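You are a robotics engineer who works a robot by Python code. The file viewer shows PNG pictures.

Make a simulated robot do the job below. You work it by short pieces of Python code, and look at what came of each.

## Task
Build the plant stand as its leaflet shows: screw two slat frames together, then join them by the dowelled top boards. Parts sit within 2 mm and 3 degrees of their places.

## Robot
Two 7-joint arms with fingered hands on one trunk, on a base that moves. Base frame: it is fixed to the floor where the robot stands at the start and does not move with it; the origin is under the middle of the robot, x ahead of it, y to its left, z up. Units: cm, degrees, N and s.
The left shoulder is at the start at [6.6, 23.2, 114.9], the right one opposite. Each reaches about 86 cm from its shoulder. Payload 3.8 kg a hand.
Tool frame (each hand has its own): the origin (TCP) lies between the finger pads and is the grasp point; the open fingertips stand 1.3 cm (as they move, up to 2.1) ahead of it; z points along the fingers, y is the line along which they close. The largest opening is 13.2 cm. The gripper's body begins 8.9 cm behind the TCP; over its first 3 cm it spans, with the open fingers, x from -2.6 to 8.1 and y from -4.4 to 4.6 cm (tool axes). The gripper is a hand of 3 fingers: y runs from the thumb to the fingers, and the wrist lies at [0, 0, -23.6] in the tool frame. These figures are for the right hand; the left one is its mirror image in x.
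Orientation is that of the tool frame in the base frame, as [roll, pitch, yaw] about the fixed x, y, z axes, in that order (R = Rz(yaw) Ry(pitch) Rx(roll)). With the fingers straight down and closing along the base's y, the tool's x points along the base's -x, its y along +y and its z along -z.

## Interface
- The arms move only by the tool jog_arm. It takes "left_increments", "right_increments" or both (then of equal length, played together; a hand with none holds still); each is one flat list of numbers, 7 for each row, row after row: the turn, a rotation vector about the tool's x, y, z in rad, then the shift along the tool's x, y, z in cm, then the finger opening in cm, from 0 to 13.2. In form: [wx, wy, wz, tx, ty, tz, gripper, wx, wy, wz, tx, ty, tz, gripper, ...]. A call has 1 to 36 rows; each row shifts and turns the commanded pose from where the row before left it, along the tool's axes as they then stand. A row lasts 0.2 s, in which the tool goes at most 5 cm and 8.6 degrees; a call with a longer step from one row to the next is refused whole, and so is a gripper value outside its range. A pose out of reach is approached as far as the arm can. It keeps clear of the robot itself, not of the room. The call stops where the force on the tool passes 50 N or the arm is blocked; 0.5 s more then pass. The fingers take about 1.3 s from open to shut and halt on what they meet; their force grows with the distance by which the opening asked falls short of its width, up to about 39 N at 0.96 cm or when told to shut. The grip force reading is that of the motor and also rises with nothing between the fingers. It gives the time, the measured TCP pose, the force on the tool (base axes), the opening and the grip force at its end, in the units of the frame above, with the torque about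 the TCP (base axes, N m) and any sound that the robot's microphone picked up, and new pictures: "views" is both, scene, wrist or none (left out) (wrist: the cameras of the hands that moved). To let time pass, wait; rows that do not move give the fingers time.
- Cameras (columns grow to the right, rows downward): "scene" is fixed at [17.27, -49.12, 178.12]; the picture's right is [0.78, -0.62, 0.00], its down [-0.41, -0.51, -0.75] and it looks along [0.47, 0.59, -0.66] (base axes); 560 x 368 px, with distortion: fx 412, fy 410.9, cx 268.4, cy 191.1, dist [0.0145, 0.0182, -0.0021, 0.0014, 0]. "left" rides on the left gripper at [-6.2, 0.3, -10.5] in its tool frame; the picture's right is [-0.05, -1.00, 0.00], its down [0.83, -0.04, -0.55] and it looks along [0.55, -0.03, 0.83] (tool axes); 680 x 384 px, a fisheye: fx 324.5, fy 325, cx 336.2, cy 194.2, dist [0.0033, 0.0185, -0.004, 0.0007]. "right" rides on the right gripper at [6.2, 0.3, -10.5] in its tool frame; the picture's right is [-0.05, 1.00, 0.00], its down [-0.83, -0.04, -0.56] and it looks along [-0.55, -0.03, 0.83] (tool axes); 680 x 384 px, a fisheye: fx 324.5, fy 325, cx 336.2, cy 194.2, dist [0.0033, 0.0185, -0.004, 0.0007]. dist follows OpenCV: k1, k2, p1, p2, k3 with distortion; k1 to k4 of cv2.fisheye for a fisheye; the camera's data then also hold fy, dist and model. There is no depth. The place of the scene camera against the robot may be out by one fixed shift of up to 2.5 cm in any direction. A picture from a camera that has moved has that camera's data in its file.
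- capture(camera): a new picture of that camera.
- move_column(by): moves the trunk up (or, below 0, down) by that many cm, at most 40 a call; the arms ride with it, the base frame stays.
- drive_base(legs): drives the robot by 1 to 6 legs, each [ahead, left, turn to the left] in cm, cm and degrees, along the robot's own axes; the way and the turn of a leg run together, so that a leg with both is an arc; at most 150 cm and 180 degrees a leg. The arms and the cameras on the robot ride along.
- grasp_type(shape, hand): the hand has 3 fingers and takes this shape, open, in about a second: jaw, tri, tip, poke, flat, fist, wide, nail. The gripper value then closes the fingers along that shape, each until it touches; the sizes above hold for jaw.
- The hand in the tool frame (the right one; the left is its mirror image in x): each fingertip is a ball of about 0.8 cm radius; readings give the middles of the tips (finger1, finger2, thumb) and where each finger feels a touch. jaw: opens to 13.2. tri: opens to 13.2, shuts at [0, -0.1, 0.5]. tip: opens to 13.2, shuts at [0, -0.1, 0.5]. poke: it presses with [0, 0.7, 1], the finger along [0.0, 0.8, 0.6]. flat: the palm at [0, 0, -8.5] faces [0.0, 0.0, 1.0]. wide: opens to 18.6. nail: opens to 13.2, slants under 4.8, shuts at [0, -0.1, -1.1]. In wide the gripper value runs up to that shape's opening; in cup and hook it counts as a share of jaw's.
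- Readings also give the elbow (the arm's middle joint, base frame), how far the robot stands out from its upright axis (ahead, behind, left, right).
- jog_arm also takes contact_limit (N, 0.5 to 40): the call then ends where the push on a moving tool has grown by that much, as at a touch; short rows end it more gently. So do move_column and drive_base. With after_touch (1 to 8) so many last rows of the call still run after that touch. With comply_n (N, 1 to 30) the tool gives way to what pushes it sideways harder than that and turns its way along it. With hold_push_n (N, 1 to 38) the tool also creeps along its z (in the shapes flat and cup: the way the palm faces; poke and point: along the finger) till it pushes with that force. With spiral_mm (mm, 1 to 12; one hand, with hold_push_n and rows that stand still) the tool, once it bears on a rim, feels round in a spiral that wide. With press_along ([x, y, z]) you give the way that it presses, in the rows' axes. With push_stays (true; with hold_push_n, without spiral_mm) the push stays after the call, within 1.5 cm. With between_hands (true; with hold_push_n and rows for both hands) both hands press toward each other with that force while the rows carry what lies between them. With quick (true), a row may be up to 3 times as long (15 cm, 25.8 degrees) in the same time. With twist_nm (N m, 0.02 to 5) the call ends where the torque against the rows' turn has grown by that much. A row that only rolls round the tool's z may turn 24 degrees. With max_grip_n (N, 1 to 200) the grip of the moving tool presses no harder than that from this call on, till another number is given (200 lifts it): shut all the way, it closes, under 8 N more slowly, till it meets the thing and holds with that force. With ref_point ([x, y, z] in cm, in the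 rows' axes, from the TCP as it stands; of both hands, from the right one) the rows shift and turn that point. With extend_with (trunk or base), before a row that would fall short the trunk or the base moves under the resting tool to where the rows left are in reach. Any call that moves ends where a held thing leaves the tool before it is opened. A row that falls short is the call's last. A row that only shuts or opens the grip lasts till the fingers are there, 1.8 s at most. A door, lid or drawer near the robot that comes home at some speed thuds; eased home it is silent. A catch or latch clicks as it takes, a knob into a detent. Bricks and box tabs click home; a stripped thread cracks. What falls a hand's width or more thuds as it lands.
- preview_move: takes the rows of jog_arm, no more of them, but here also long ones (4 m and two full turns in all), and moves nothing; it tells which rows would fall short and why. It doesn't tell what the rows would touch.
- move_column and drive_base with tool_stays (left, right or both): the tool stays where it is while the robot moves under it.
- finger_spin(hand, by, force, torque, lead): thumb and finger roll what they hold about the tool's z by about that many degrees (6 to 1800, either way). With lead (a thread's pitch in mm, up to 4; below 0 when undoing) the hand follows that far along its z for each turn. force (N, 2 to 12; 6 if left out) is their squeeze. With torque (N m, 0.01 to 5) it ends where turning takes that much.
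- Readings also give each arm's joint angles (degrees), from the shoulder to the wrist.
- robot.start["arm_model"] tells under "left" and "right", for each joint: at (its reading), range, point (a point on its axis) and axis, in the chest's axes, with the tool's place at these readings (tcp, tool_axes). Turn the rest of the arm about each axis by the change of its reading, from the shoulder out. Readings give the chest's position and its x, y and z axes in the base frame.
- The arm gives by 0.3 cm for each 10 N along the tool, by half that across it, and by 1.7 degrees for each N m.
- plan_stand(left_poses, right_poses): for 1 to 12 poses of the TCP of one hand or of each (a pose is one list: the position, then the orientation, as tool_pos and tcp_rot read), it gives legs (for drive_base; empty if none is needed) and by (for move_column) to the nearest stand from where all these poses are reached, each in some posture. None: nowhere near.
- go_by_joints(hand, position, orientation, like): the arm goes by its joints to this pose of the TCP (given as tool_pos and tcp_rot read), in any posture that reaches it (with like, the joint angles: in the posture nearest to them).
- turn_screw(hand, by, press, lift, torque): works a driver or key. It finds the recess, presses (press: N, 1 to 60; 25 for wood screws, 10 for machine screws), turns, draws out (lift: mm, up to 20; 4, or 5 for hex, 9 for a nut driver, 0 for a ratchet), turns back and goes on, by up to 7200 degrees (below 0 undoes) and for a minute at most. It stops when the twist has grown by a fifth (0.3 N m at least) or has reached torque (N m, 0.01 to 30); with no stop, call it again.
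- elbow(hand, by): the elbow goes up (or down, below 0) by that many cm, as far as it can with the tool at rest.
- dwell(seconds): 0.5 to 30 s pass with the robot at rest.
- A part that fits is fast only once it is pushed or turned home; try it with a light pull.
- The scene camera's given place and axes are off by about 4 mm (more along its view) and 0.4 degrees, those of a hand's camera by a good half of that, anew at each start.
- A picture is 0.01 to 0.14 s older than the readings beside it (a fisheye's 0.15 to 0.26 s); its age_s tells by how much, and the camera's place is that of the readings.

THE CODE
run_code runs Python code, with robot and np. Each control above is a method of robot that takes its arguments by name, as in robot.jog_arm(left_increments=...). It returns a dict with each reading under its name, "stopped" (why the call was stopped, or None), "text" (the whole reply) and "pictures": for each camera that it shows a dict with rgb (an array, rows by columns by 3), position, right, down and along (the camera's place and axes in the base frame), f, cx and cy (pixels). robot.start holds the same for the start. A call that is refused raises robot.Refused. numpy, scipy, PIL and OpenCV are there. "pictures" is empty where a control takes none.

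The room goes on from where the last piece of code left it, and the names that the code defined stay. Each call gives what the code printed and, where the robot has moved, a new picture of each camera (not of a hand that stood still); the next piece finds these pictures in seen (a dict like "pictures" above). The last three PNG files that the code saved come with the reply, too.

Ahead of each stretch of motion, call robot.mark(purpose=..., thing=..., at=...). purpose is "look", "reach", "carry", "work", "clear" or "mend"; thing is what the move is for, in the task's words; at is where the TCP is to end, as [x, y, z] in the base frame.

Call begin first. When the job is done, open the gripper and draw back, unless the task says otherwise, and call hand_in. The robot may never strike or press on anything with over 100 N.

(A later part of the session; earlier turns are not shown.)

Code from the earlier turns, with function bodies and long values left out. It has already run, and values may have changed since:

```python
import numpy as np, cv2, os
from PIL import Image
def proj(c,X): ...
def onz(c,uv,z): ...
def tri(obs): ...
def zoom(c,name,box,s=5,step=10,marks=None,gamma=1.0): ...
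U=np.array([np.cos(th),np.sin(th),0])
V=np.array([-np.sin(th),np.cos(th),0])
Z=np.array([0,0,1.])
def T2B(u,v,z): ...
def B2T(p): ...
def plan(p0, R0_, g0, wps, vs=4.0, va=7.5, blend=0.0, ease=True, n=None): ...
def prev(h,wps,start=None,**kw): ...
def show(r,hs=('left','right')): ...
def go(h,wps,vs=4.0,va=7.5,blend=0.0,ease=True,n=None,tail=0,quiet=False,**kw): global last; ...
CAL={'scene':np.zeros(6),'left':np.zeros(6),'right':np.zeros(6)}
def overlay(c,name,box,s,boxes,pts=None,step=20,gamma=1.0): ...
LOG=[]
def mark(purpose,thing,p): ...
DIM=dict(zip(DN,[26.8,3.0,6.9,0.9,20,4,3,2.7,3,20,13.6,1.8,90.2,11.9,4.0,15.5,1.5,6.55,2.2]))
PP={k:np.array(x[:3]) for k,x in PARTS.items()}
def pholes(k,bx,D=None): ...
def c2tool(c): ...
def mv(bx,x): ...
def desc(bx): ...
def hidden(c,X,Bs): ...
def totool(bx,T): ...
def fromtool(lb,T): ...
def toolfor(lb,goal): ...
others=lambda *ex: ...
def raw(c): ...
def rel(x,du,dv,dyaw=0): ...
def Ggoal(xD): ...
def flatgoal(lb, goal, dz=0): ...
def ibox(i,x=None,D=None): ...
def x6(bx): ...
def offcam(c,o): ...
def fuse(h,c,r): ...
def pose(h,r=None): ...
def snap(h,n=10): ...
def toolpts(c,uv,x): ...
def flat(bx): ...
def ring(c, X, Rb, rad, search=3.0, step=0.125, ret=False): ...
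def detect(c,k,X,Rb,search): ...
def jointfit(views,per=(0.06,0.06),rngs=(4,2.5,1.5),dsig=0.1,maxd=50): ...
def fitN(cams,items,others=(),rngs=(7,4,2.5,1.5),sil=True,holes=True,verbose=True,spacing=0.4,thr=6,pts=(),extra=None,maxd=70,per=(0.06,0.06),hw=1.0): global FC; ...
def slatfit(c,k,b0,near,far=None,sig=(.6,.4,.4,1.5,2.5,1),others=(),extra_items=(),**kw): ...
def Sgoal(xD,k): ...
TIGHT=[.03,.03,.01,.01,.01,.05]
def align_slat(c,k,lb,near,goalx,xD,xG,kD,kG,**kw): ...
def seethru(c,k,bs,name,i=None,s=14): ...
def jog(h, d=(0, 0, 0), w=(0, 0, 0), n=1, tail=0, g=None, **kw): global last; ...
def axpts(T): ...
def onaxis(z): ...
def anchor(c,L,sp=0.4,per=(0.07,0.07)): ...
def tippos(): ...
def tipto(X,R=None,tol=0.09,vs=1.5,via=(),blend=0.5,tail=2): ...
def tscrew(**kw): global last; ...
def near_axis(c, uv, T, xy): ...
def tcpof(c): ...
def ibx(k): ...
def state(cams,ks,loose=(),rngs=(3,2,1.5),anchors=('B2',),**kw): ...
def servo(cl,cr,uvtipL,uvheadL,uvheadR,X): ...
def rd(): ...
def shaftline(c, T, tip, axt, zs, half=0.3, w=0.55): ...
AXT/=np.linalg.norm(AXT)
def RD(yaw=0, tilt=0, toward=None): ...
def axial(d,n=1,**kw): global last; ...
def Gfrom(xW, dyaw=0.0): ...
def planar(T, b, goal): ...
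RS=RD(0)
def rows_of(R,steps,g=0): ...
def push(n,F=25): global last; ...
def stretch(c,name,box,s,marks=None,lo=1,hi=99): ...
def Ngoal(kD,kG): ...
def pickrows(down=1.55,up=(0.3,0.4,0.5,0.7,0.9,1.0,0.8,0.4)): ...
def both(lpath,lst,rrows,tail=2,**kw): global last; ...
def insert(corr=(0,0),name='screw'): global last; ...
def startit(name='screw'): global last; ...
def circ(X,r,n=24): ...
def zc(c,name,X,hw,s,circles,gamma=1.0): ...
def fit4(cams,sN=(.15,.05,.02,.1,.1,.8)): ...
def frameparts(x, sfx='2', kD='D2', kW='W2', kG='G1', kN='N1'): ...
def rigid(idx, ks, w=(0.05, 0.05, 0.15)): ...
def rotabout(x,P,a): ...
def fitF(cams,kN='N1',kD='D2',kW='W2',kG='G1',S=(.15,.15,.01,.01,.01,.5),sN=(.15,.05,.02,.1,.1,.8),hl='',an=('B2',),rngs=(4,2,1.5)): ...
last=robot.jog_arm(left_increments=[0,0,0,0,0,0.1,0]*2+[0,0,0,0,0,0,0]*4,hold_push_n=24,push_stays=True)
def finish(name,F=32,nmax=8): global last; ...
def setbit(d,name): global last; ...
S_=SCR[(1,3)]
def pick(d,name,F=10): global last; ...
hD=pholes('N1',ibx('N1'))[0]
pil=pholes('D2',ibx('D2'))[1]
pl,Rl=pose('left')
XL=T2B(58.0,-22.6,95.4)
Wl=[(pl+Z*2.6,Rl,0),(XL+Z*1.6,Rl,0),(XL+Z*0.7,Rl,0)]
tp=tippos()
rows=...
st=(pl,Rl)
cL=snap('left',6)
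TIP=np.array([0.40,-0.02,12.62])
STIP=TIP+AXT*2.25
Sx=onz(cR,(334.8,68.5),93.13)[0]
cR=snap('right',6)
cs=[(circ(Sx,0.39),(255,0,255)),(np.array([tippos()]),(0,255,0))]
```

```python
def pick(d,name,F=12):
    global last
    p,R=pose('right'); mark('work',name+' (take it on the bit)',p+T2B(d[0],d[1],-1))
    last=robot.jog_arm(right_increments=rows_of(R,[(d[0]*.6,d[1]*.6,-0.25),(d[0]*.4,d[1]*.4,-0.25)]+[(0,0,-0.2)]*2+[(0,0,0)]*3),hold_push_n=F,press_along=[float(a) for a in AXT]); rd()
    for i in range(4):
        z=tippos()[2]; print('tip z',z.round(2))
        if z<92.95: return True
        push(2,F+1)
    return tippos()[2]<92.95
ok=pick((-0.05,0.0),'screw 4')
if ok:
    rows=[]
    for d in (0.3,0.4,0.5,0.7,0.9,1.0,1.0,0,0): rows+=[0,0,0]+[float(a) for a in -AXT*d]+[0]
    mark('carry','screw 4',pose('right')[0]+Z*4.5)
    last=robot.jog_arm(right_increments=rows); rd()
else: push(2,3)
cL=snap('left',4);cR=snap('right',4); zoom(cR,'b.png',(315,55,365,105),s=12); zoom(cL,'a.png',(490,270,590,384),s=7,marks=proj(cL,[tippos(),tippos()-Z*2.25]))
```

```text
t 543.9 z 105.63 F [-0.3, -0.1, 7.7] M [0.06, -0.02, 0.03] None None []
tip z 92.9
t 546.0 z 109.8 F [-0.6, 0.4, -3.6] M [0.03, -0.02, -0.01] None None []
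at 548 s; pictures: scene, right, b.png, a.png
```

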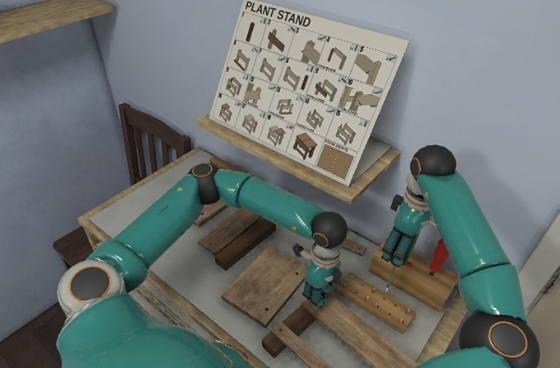

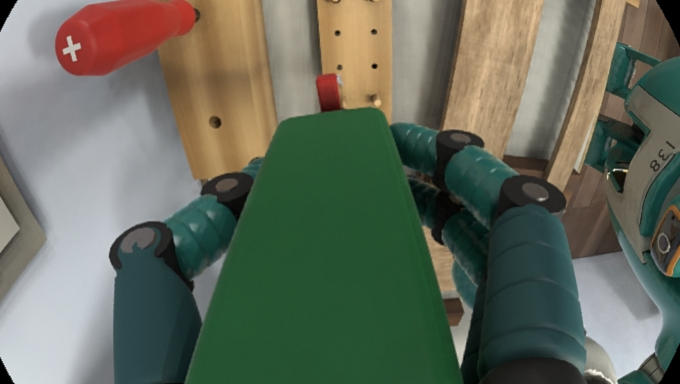

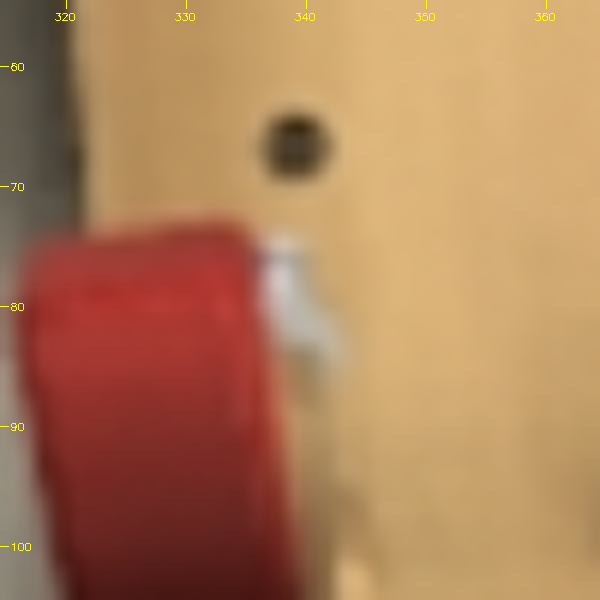

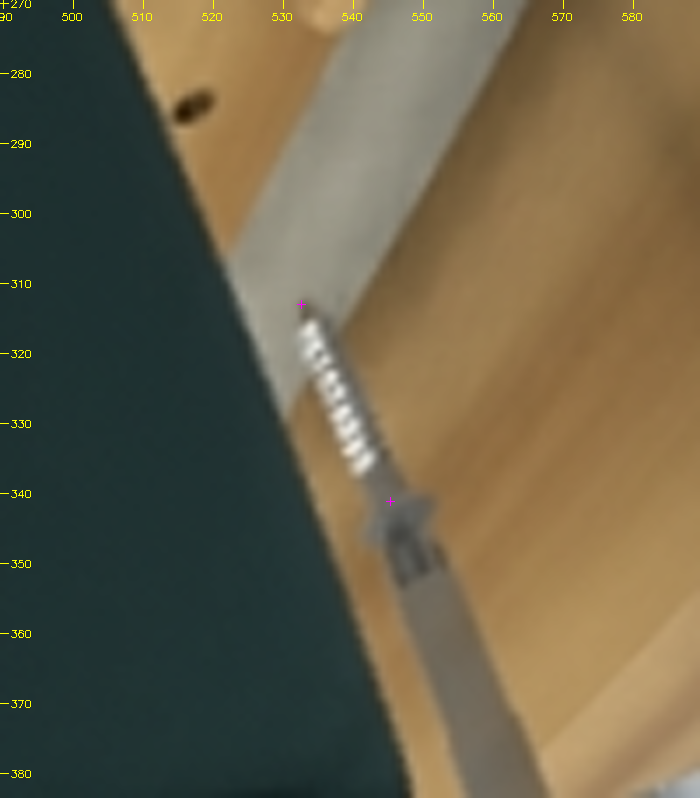

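```python
pl,Rl=pose('left'); mark('work','frame (hold it down)',pl+U*1.3)
last=robot.jog_arm(left_increments=rows_of(Rl,[(0.7,0.3,0.15),(0.6,0.3,-0.1),(0,0,-0.2)]))
last=robot.jog_arm(left_increments=[0,0,0,0,0,0.15,0]*2+[0,0,0,0,0,0,0]*3,hold_push_n=22,push_stays=True); show(last,('left',))
X=(hD+pil)/2; X[2]=hD[2]+0.55
Wr=[(T2B(63,-37,97)-RS@STIP,RS,None),(T2B(49,-36,96.8)-RS@STIP,RS,None),(X+T2B(-0.7,-4,1.4)-RS@STIP,RS,None),(X+Z*0.6-RS@STIP,RS,None),(X-RS@STIP,RS,None)]
t=prev('right',Wr+[(X-Z*3.3-RS@STIP,RS,None)],vs=3.5,blend=1); print(t)
if t.startswith('every row'):
    mark('carry','screw 4',X-RS@STIP)
    go('right',Wr,vs=3.5,blend=0.9,tail=2)
    cL=snap('left',6);cR=snap('right',8);cS=snap('scene',6)
    B=fitF([cL,cR,cS],hl='*',sN=(.15,.15,.02,.1,.1,.5))
    hD=pholes('N1',B[0])[0]; pil=pholes('D2',B[1])[1]; Tn=tcpof(FC[1]); sp=Tn[0]+Tn[1]@STIP; print('point-hole',B2T(sp-hD))
    cs=[(circ(hD,0.4),(255,0,255)),(np.array([sp,sp+Z*2.25]),(0,255,0))]
    zc(FC[0],'a.png',hD+Z*1.2,35,12,cs); zc(FC[1],'b.png',hD,18,22,cs)
```

```text
left T [ 59.21 -21.98  94.72] rot [-179.6, -0.2, -85.0] F [-4.6, 2.0, 22.2] w 0.0 gf 39.4 J [109.4, 37.8, -72.9, 96.8, -85.2, 90.8, 76.8]
every row is in reach
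right fingertips at the last pose, as now bent (base frame): [[47.8, -12.7, 105.6], [47.1, -10.5, 105.8], [52.6, -10.6, 106.0]]
right T [ 46.98 -20.58 109.43] rot [-179.6, 1.9, -78.5] F [-0.6, 0.2, -2.4] w 3.91 gf 38.6 J [131.2, 46.1, -69.9, 112.6, -60.8, 91.0, 97.5]
  err [ 0.22 -0.22 -0.04] 0.45 t 555.8
fit n 631 med 0.15 inl 0.97 holes [[-0.3, 0.2], [0.1, -0.2]] cam [-0.04 -0.01  0.06 -0.01  0.    0.02  0.09  0.12  0.01 -0.06  0.08 -0.05 -0.01  0.   -0.01 -0.   -0.01 -0.  ]
  N1* ctr [ 45.6  -32.09  93.63] rpy [ 0.02 -0.02 84.35] moved [ 0.09 -0.05  0.01  0.02  0.02  0.26]
  D2* ctr [ 52.3  -21.34  91.7 ] rpy [ 0.    0.   -6.81] moved [ 0.07 -0.02  0.    0.    0.   -0.74]
  W2* ctr [ 57.06 -33.39  93.62] rpy [  0.    -0.   -96.16] moved [ 0.11 -0.1  -0.   -0.   -0.    0.08]
  G1* ctr [ 49.58 -44.51  91.67] rpy [ 0.    0.   -6.63] moved [-0.11  0.01 -0.   -0.    0.   -0.48]
  B2 ctr [55.8  -8.54 91.07] rpy [ 0.   -0.    4.03] moved [ 0.04 -0.02 -0.    0.   -0.   -0.03]
hole-pilot D [-0.17 -0.11  0.9 ] G [ 0.26 -0.14  0.93]
point-hole [ 0.17 -0.07  0.56]
at 556 s; pictures: scene, right, left, a.png, b.png
```

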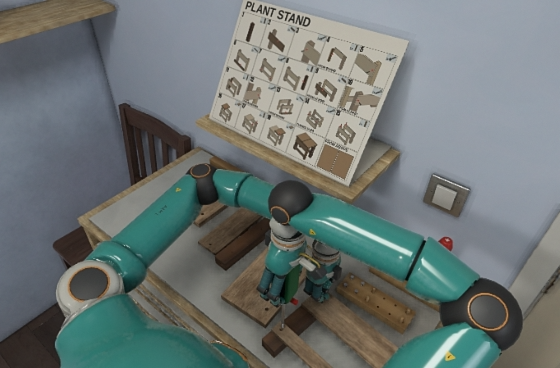

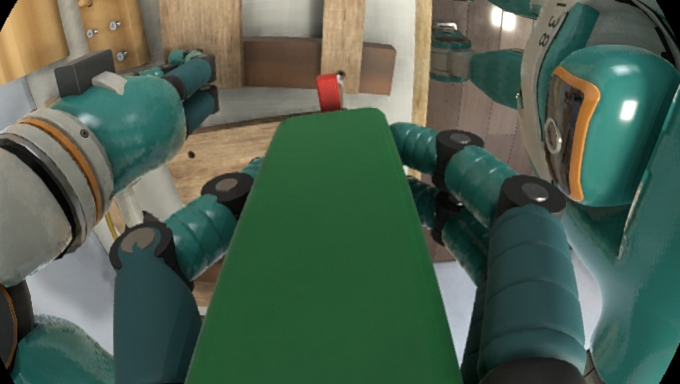

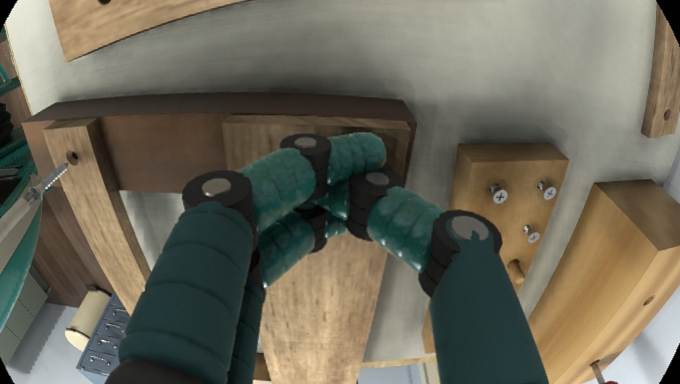

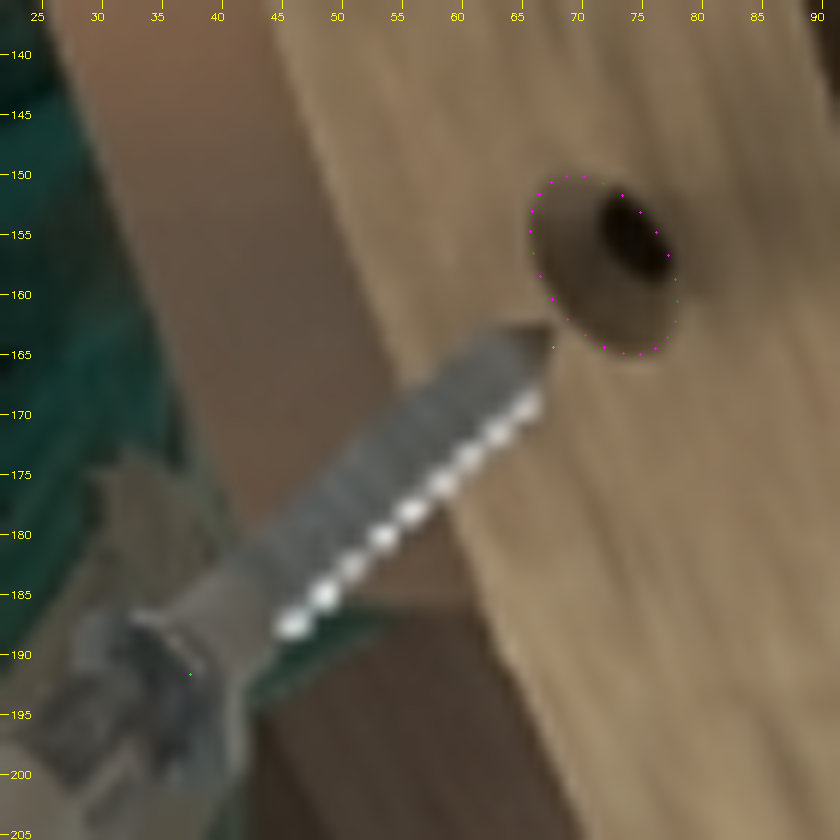

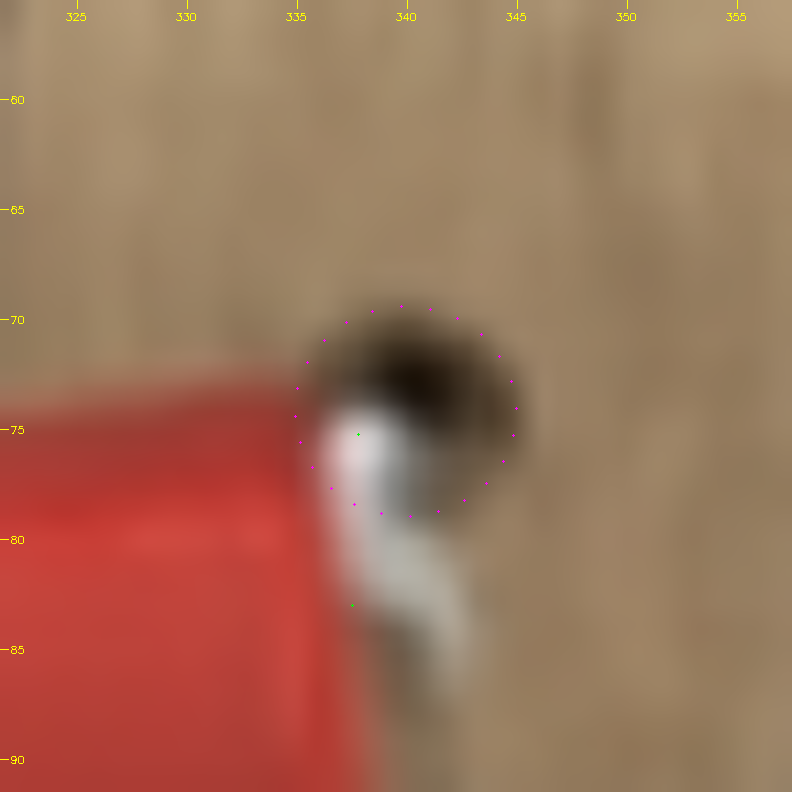

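```python
Xp,e=tri([(FC[0],(67.8,162.7)),(FC[1],(338.2,75.3))]); Xhd,e2=tri([(FC[0],(35.5,193.5)),(FC[1],(337.7,84.2))])
aim=hD+U*0.06; d=B2T(aim-Xp); print(e,d,'head-point',B2T(Xhd-Xp),e2)
z=insert((d[0],d[1]),'screw 4')
cL=snap('left',4);cR=snap('right',6)
fL=offcam(cL,FC[0]['o']-CAL['left']) if 0 else cL
cs=[(circ(hD,0.4),(0,255,0)),(circ(aim+Z*1.3,0.39),(255,0,255))]
cLf=dict(FC[0]); cLf['rgb']=cL['rgb']
zc(cLf,'a.png',hD+Z*0.7,28,15,cs); zc(cR,'b.png',hD,18,22,cs)
```

```text
[0.01, 0.01] [-0.07  0.03 -0.47] head-point [ 0.03 -0.01  2.48] [0.03, 0.03]
t 557.4 z 108.86 F [-0.1, 0.0, 0.0] M [-0.01, 0.05, -0.01] None stopped in row 5 (right hand): the force on the tool changed by as much as was asked; the commanded pose now lies on the row's line, as far along as the tool got []
point z 93.92
at 557 s; pictures: scene, right, a.png, b.png
```

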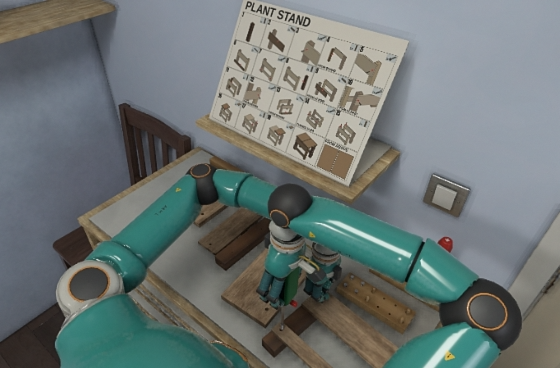

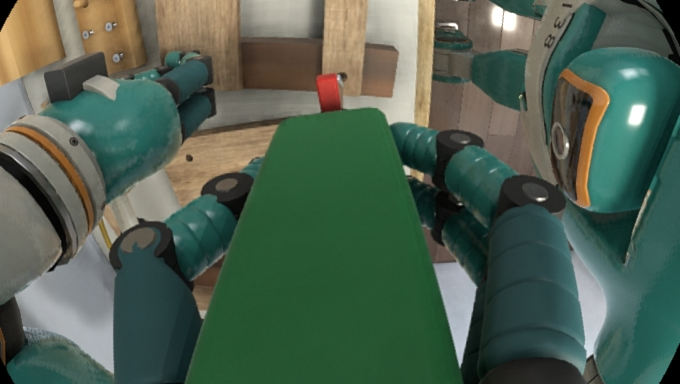

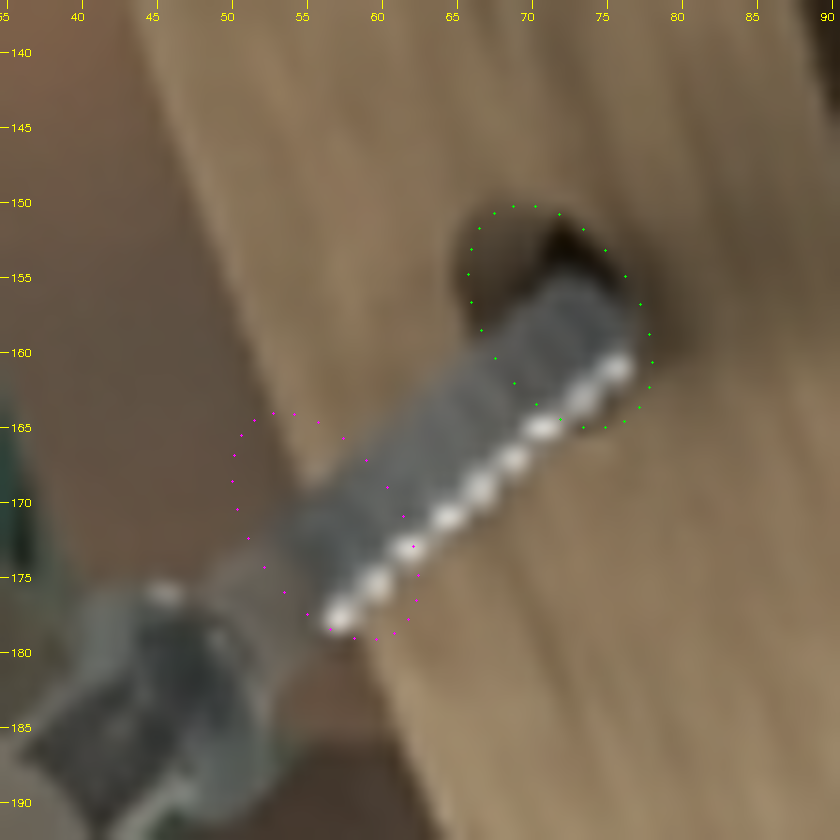

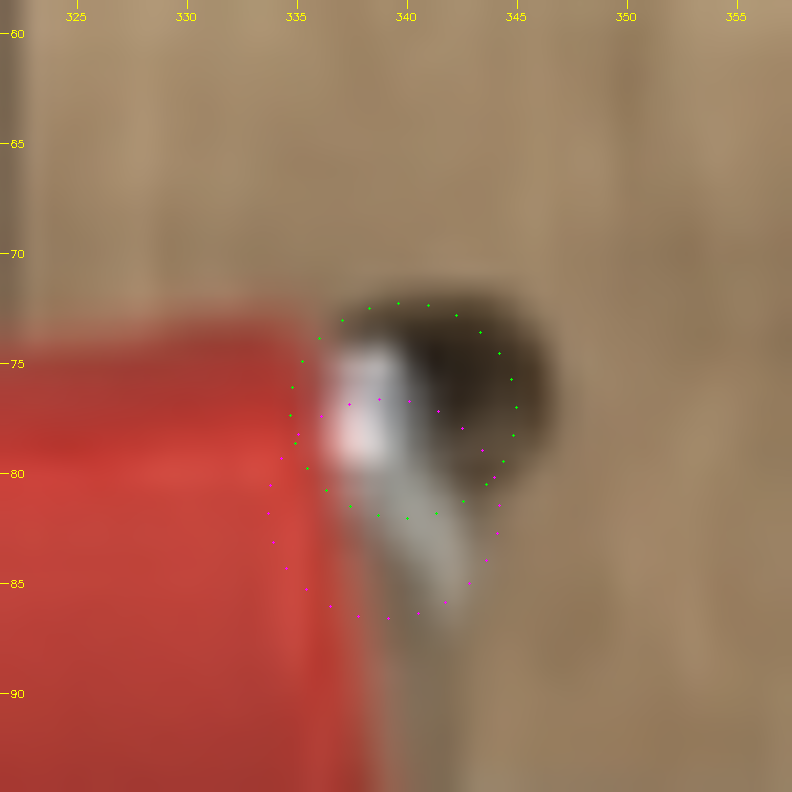

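```python
p,R=pose('right'); mark('carry','screw 4 (into its hole)',p+T2B(-0.22,0.1,-1.1))
last=robot.jog_arm(right_increments=rows_of(R,[(-0.12,0.06,0.1),(-0.11,0.06,0),(0,0,-0.1),(0,0,-0.15)]+[(0,0,-0.2)]*6),contact_limit=4); rd()
print('point z',(tippos()-Z*2.25)[2].round(2))
cL=snap('left',4);cR=snap('right',6)
def lookscrew(hole,cL,cR):
    cs=[(circ(hole,0.4),(0,255,0)),(circ(hole+Z*1.3,0.39),(255,0,255))]
    zc(cL,'a.png',hole+Z*0.7,28,15,cs); zc(cR,'b.png',hole,18,22,cs)
lookscrew(hD,cL,cR)
```

```text
t 559.8 z 108.1 F [0.6, 0.1, -3.2] M [-0.01, 0.01, 0.0] None stopped in row 9 (right hand): the force on the tool changed by as much as was asked; the commanded pose now lies on the row's line, as far along as the tool got []
point z 93.21
at 560 s; pictures: scene, right, a.png, b.png
```

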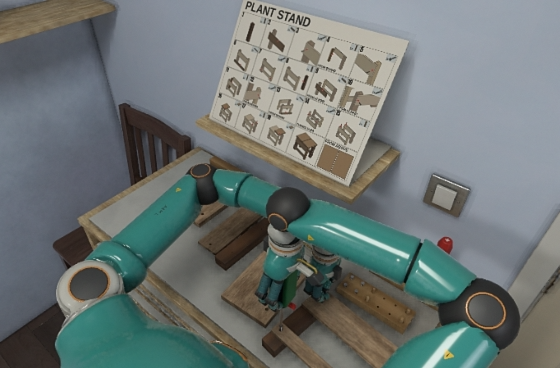

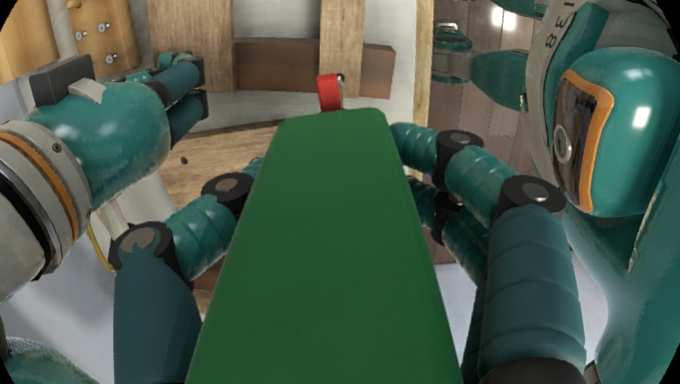

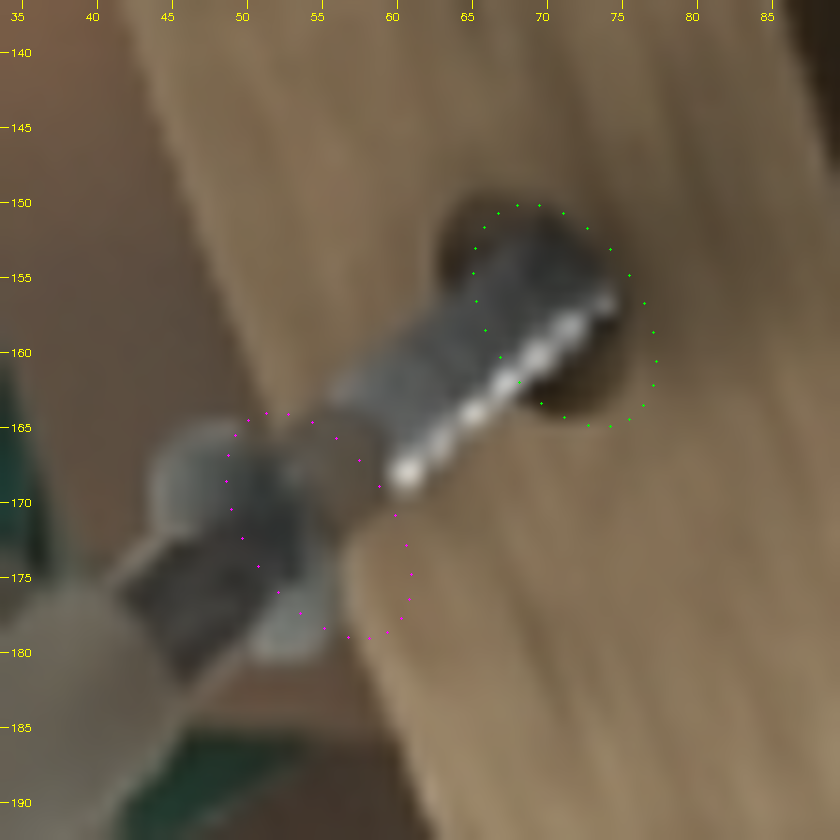

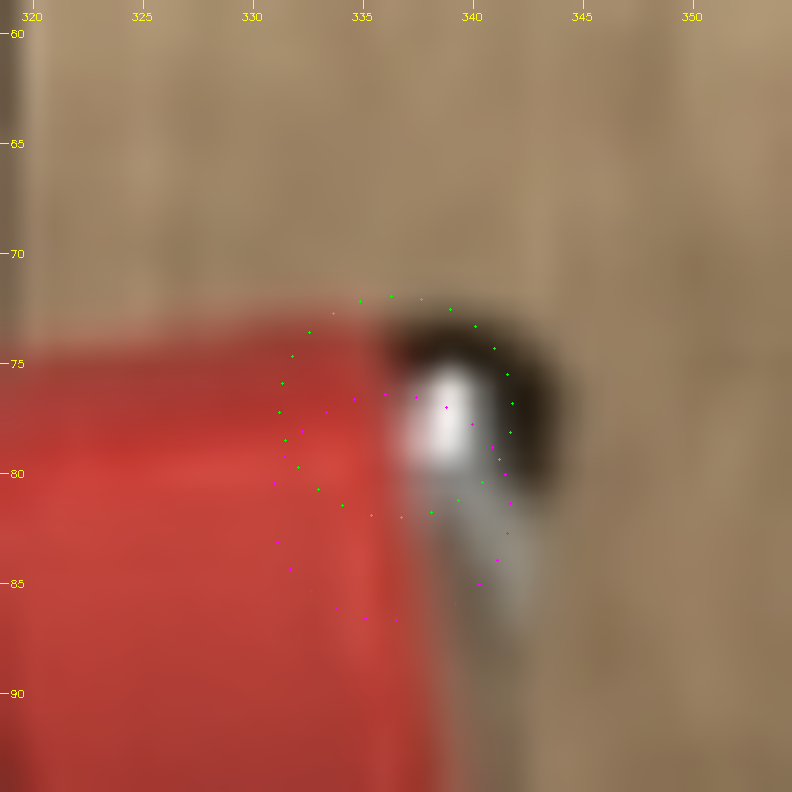

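```python
pl,Rl=pose('left'); print(last['left_force'])
def relax(F=22):
    global last
    pl,Rl=pose('left'); f=B2T(np.array(last['left_force'])); d=np.clip(-f[:2]*0.0+f[:2]*0.035,-0.3,0.3); print('left side force',f[:2].round(1),'move',d.round(2))
    if np.hypot(f[0],f[1])>1.5:
        last=robot.jog_arm(left_increments=rows_of(Rl,[(d[0],d[1],0),(0,0,0),(0,0,0)]),hold_push_n=F,push_stays=True); print('  now',B2T(np.array(last['left_force'])))
print(B2T(np.array(last['left_force'])))
```

```text
[-2.9, 2.2, 21.8]
[-2.42  2.72 21.8 ]
at 560 s; pictures: none, as the robot has not moved
```

```python
p,R=pose('right'); mark('carry','screw 4 (into the pilot)',p+T2B(0.12,0,-0.35))
last=robot.jog_arm(right_increments=rows_of(R,[(0.05,0,0.2),(0.09,0,0),(0,0,-0.1)]+[(0,0,-0.15)]*5),contact_limit=4); rd()
print('point z',(tippos()-Z*2.25)[2].round(2))
cL=snap('left',4);cR=snap('right',6); lookscrew(hD,cL,cR)
```

```text
t 561.6 z 108.2 F [-0.2, -0.3, 1.8] M [-0.01, -0.06, 0.02] None stopped in row 7 (right hand): the force on the tool changed by as much as was asked; the commanded pose now lies on the row's line, as far along as the tool got []
point z 93.33
at 563 s; pictures: scene, a.png, b.png
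```

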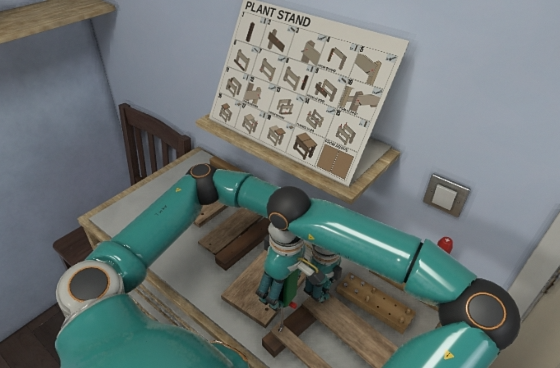

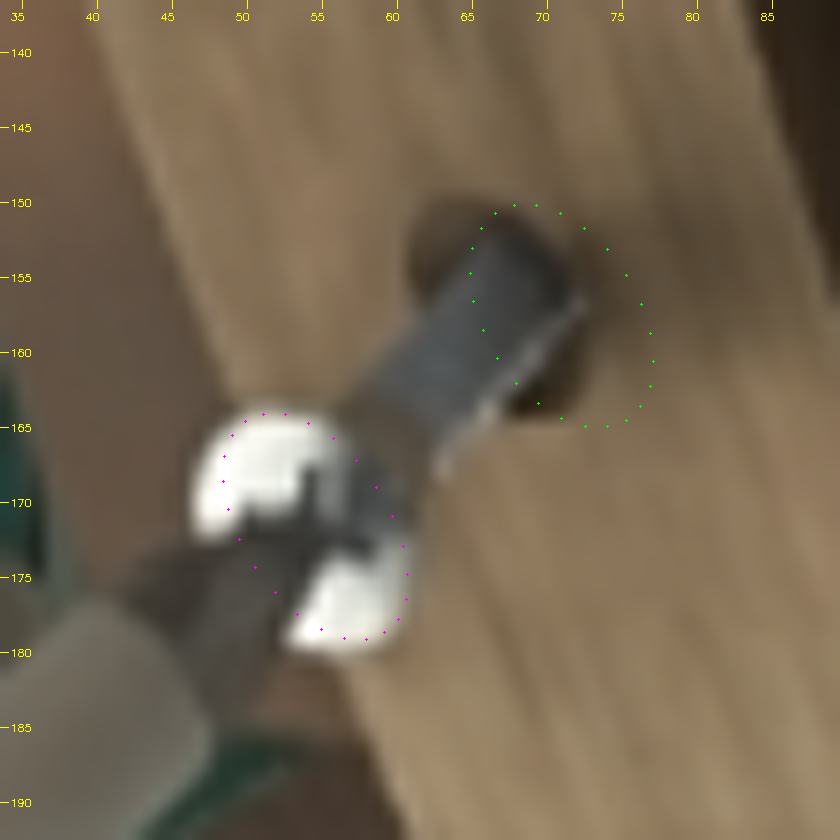

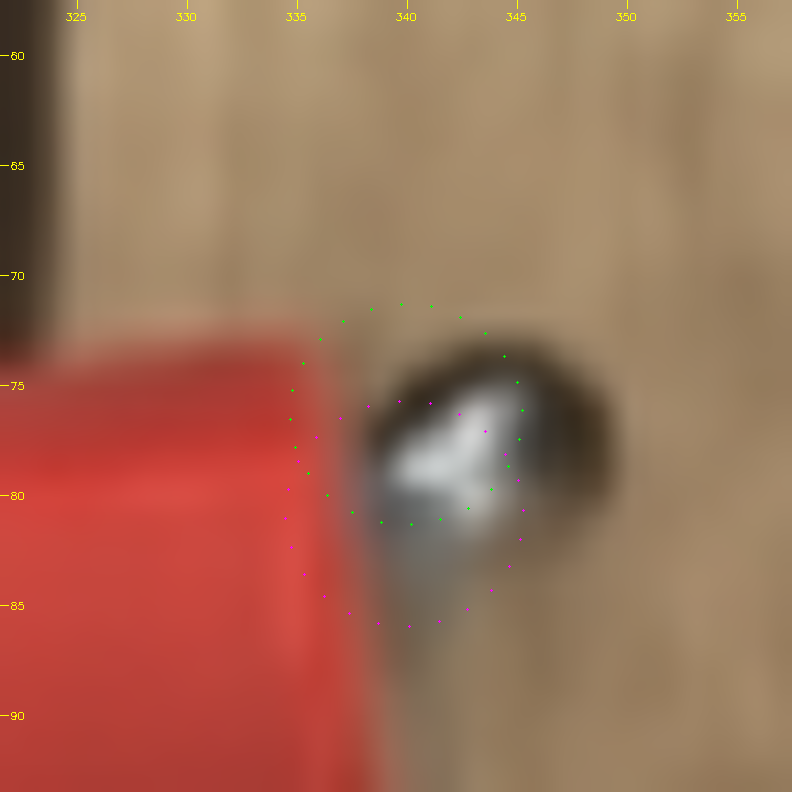

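```python
Ls=[c for c in LOG if c['kind']=='left'][-4:]
Image.fromarray(np.vstack([np.hstack([cv2.resize(c['rgb'][70:230,0:450],None,fx=1.5,fy=1.5,interpolation=cv2.INTER_CUBIC) for c in Ls[i:i+2]]) for i in (0,2)])).save('a.png')
for c in Ls: print(B2T(c['tool'][0]),B2T(c2tool(c)[0]))
a=Ls[0]['rgb'].astype(float).mean(2); b=Ls[-1]['rgb'].astype(float).mean(2)
Image.fromarray(cv2.resize(np.clip(128+3*(b-a),0,255).astype(np.uint8),None,fx=2,fy=2)).save('b.png')
show(last)
```

```text
[ 59.31 -22.03  94.69] [ 59.36 -22.04  94.71]
[ 59.33 -22.04  94.69] [ 59.39 -22.06  94.71]
[ 59.34 -22.06  94.69] [ 59.4  -22.07  94.71]
[ 59.35 -22.07  94.69] [ 59.41 -22.08  94.7 ]
STOPPED stopped in row 7 (right hand): the force on the tool changed by as much as was asked; the commanded pose now lies on the row's line, as far along as the tool got
left T [ 59.35 -22.07  94.69] rot [-179.3, -0.1, -85.1] F [-1.9, 0.9, 22.6] w 0.0 gf 39.0 J [109.3, 37.6, -73.0, 96.6, -85.4, 90.6, 76.6]
right T [ 46.89 -20.31 108.2 ] rot [-179.5, 1.9, -78.5] F [-0.2, -0.3, 1.8] w 3.91 gf 39.0 J [130.2, 45.6, -70.5, 113.9, -62.2, 89.7, 98.5]
at 563 s; pictures: a.png, b.png
```

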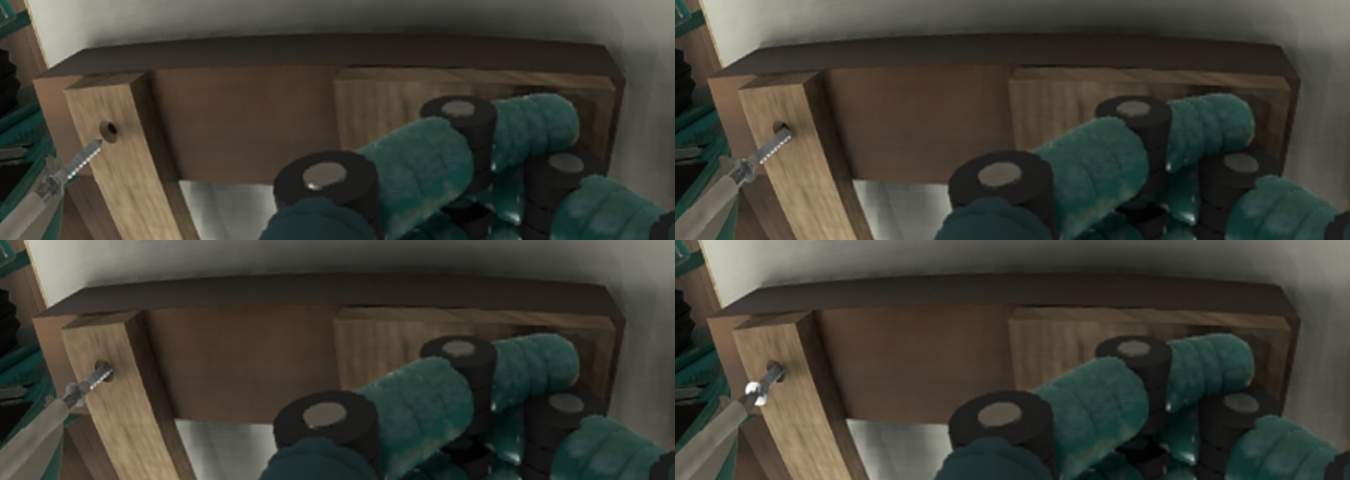

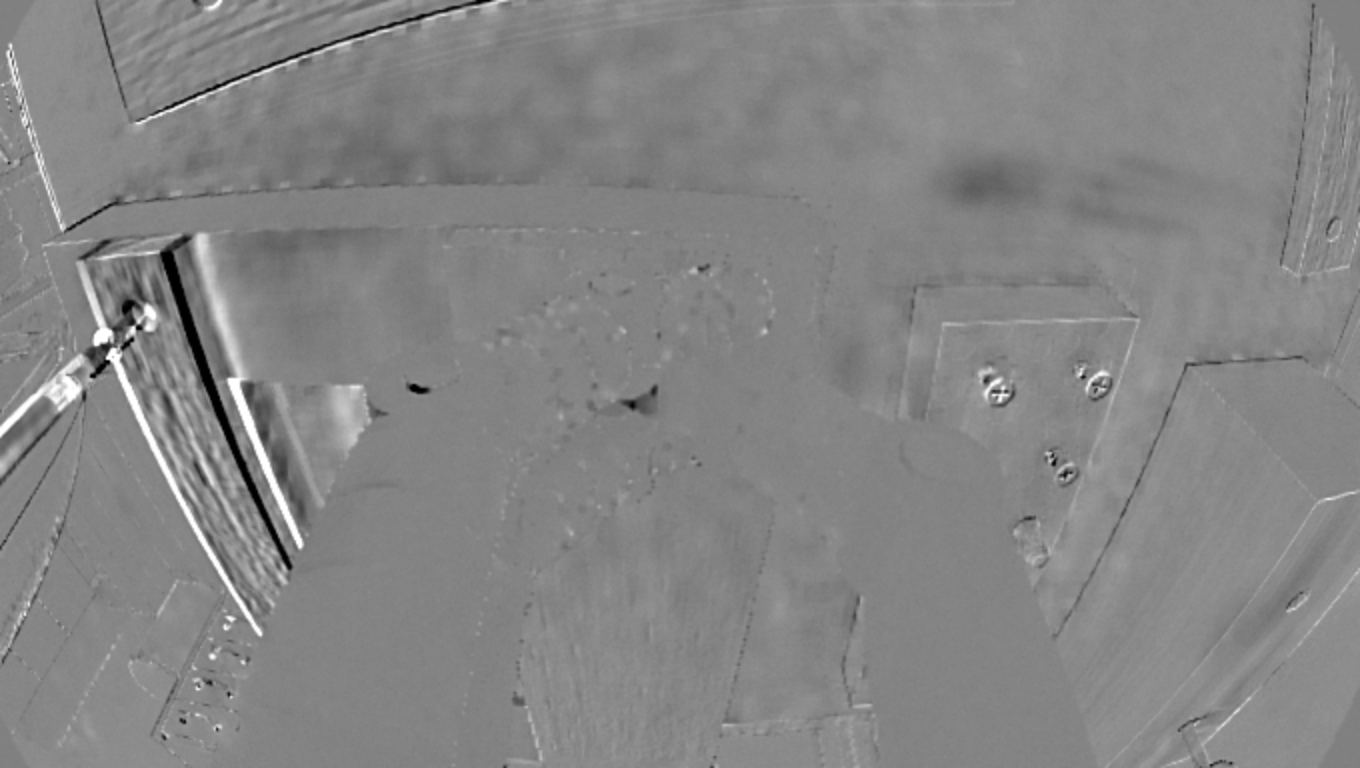

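```python
def slatD(cL,cR,cS=None,hl='*'):
    cams=[cL,cR]+([cS] if cS is not None else [])
    B=fitN(cams,[('N1'+hl,ibx('N1'),[.3,.05,.02,.05,.05,1.2]),('D2*',ibx('D2'),[.08,.08,.01,.01,.01,.3]),('W2*',ibx('W2'),[.08,.08,.01,.01,.01,.3]),('B2',ibx('B2'),TIGHT)],rngs=(6,4,2,1.5),verbose=False)
    hN=pholes('N1',B[0]); hN=hN[np.argsort(-(hN@V))]; pil=pholes('D2',B[1])[1]; print('N',flat(B[0]),'D',flat(B[1]),'hole',B2T(hN[0]),'pilot',B2T(pil),'diff',B2T(hN[0]-pil))
    for k,b in zip(('N1','D2','W2'),B): PP[k]=flat(b)
    return B,hN[0],pil
PP['D2']=np.array([52.25,-21.33,-6.2]); PP['N1']=np.array([45.35,-32.05,85.0])
B,hD,pil=slatD(cL,cR)
yN=B[0][1][:,1]*np.sign(B[0][1][:,1]@U)
Xb=hD-yN*(DIM['wN']/2+0.3+0.45)-V*0.2; Xb[2]=93.45
tp=tippos()
mark('mend','narrow slat (nudge it back with the bit)',Xb-RS@TIP)
go('right',[(tp+Z*0.9-RS@TIP,RS,None),(Xb+Z*2.9-RS@TIP,RS,None),(Xb-RS@TIP,RS,None)],vs=1.3,blend=0.5,tail=2)
cL=snap('left',5);cR=snap('right',6)
B,hD,pil=slatD(cL,cR)
overlay(FC[0],'a.png',(0,100,160,220),7,B[:2],pts=[tippos()]); overlay(FC[1],'b.png',(260,30,400,130),7,B[:2],pts=[tippos()])
```

```text
N [ 45.43 -32.05  85.2 ] D [ 52.32 -21.34  -6.96] hole [ 46.42 -20.29  94.06] pilot [ 46.96 -20.23  93.18] diff [-0.54 -0.06  0.87]
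right T [ 43.95 -20.35 106.05] rot [-179.9, 2.1, -79.1] F [-0.6, 0.6, -3.4] w 3.91 gf 38.8 J [129.4, 45.3, -70.8, 120.6, -63.2, 86.1, 104.9]
  err [-0.12 -0.04 -0.07] 0.27 t 567.1
N [ 45.42 -32.04  85.07] D [ 52.32 -21.35  -6.95] hole [ 46.43 -20.28  94.07] pilot [ 46.96 -20.24  93.18] diff [-0.53 -0.04  0.89]
at 568 s; pictures: scene, right, a.png, b.png
```

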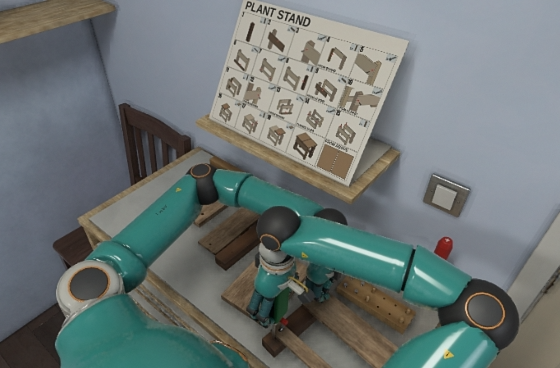

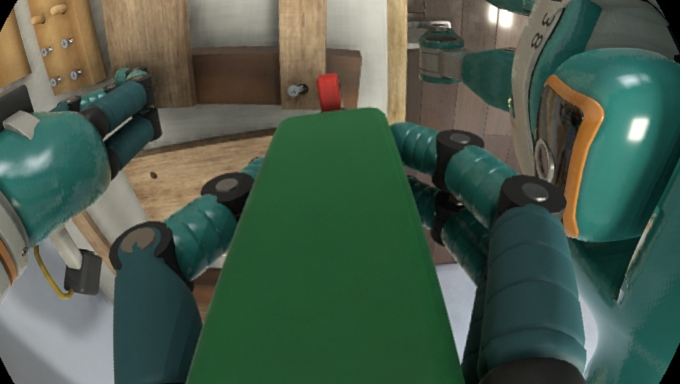

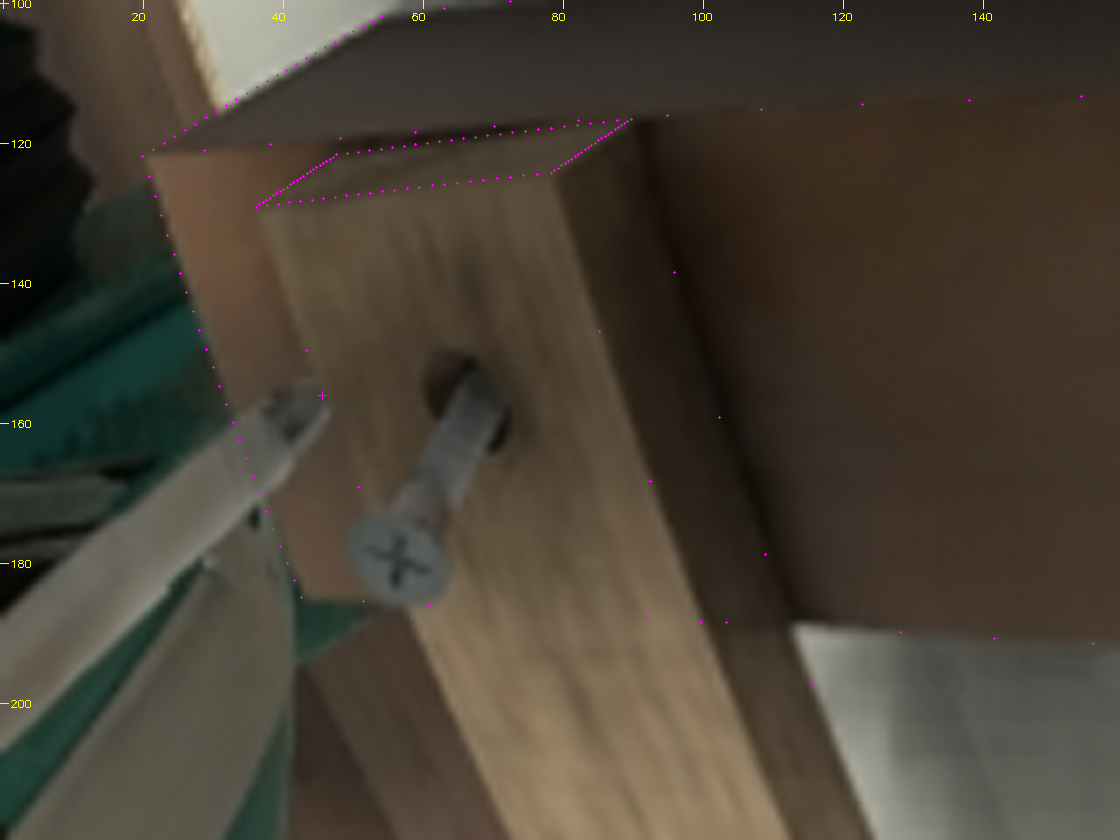

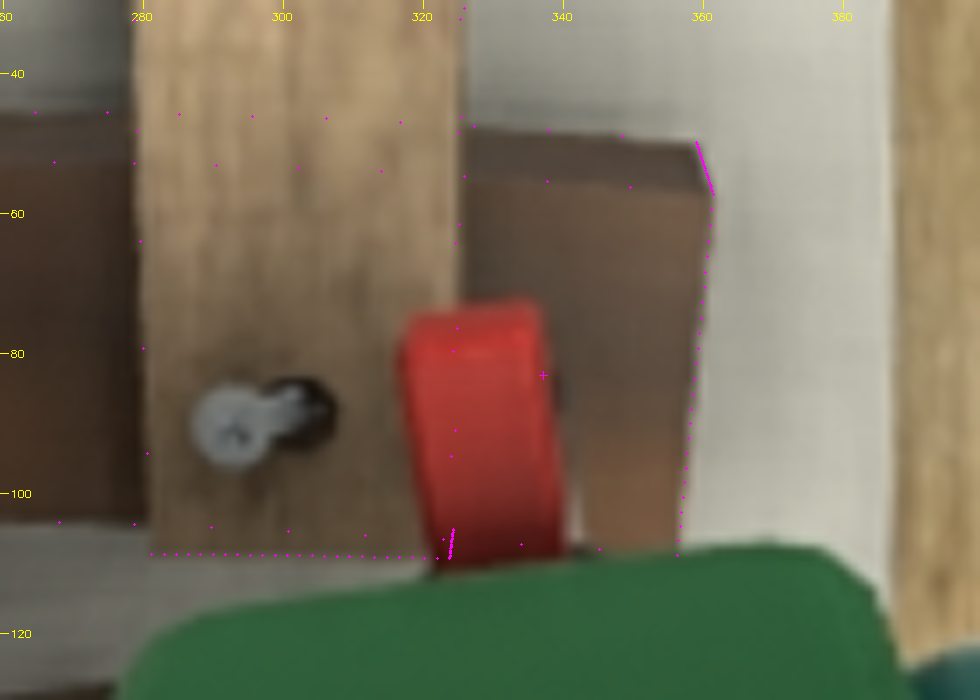

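```python
p,R=pose('right'); d=B2T(yN)*1.12
mark('mend','narrow slat (nudge it back with the bit)',p+T2B(*d))
last=robot.jog_arm(right_increments=rows_of(R,[d*w for w in (.3,.25,.15,.12,.1,.08,0,0)])); rd(); print(B2T(np.array(last['right_mean force'])))
cL=snap('left',5);cR=snap('right',6)
PP['N1']=rotabout(PP['N1'],np.array([44.4,-43.8]),-1.0)
B,hD,pil=slatD(cL,cR)
overlay(FC[0],'a.png',(0,100,160,220),7,B[:2],pts=[tippos()]); overlay(FC[1],'b.png',(260,30,400,130),7,B[:2],pts=[tippos()])
```

```text
t 569.4 z 105.89 F [-2.1, -0.1, -3.5] M [-0.02, 0.25, -0.01] None None []
[-1.53  0.19 -3.02]
N [ 45.62 -32.05  84.22] D [ 52.35 -21.36  -6.98] hole [ 46.81 -20.31  94.07] pilot [ 46.99 -20.25  93.18] diff [-0.18 -0.06  0.89]
at 570 s; pictures: scene, right, a.png, b.png
```

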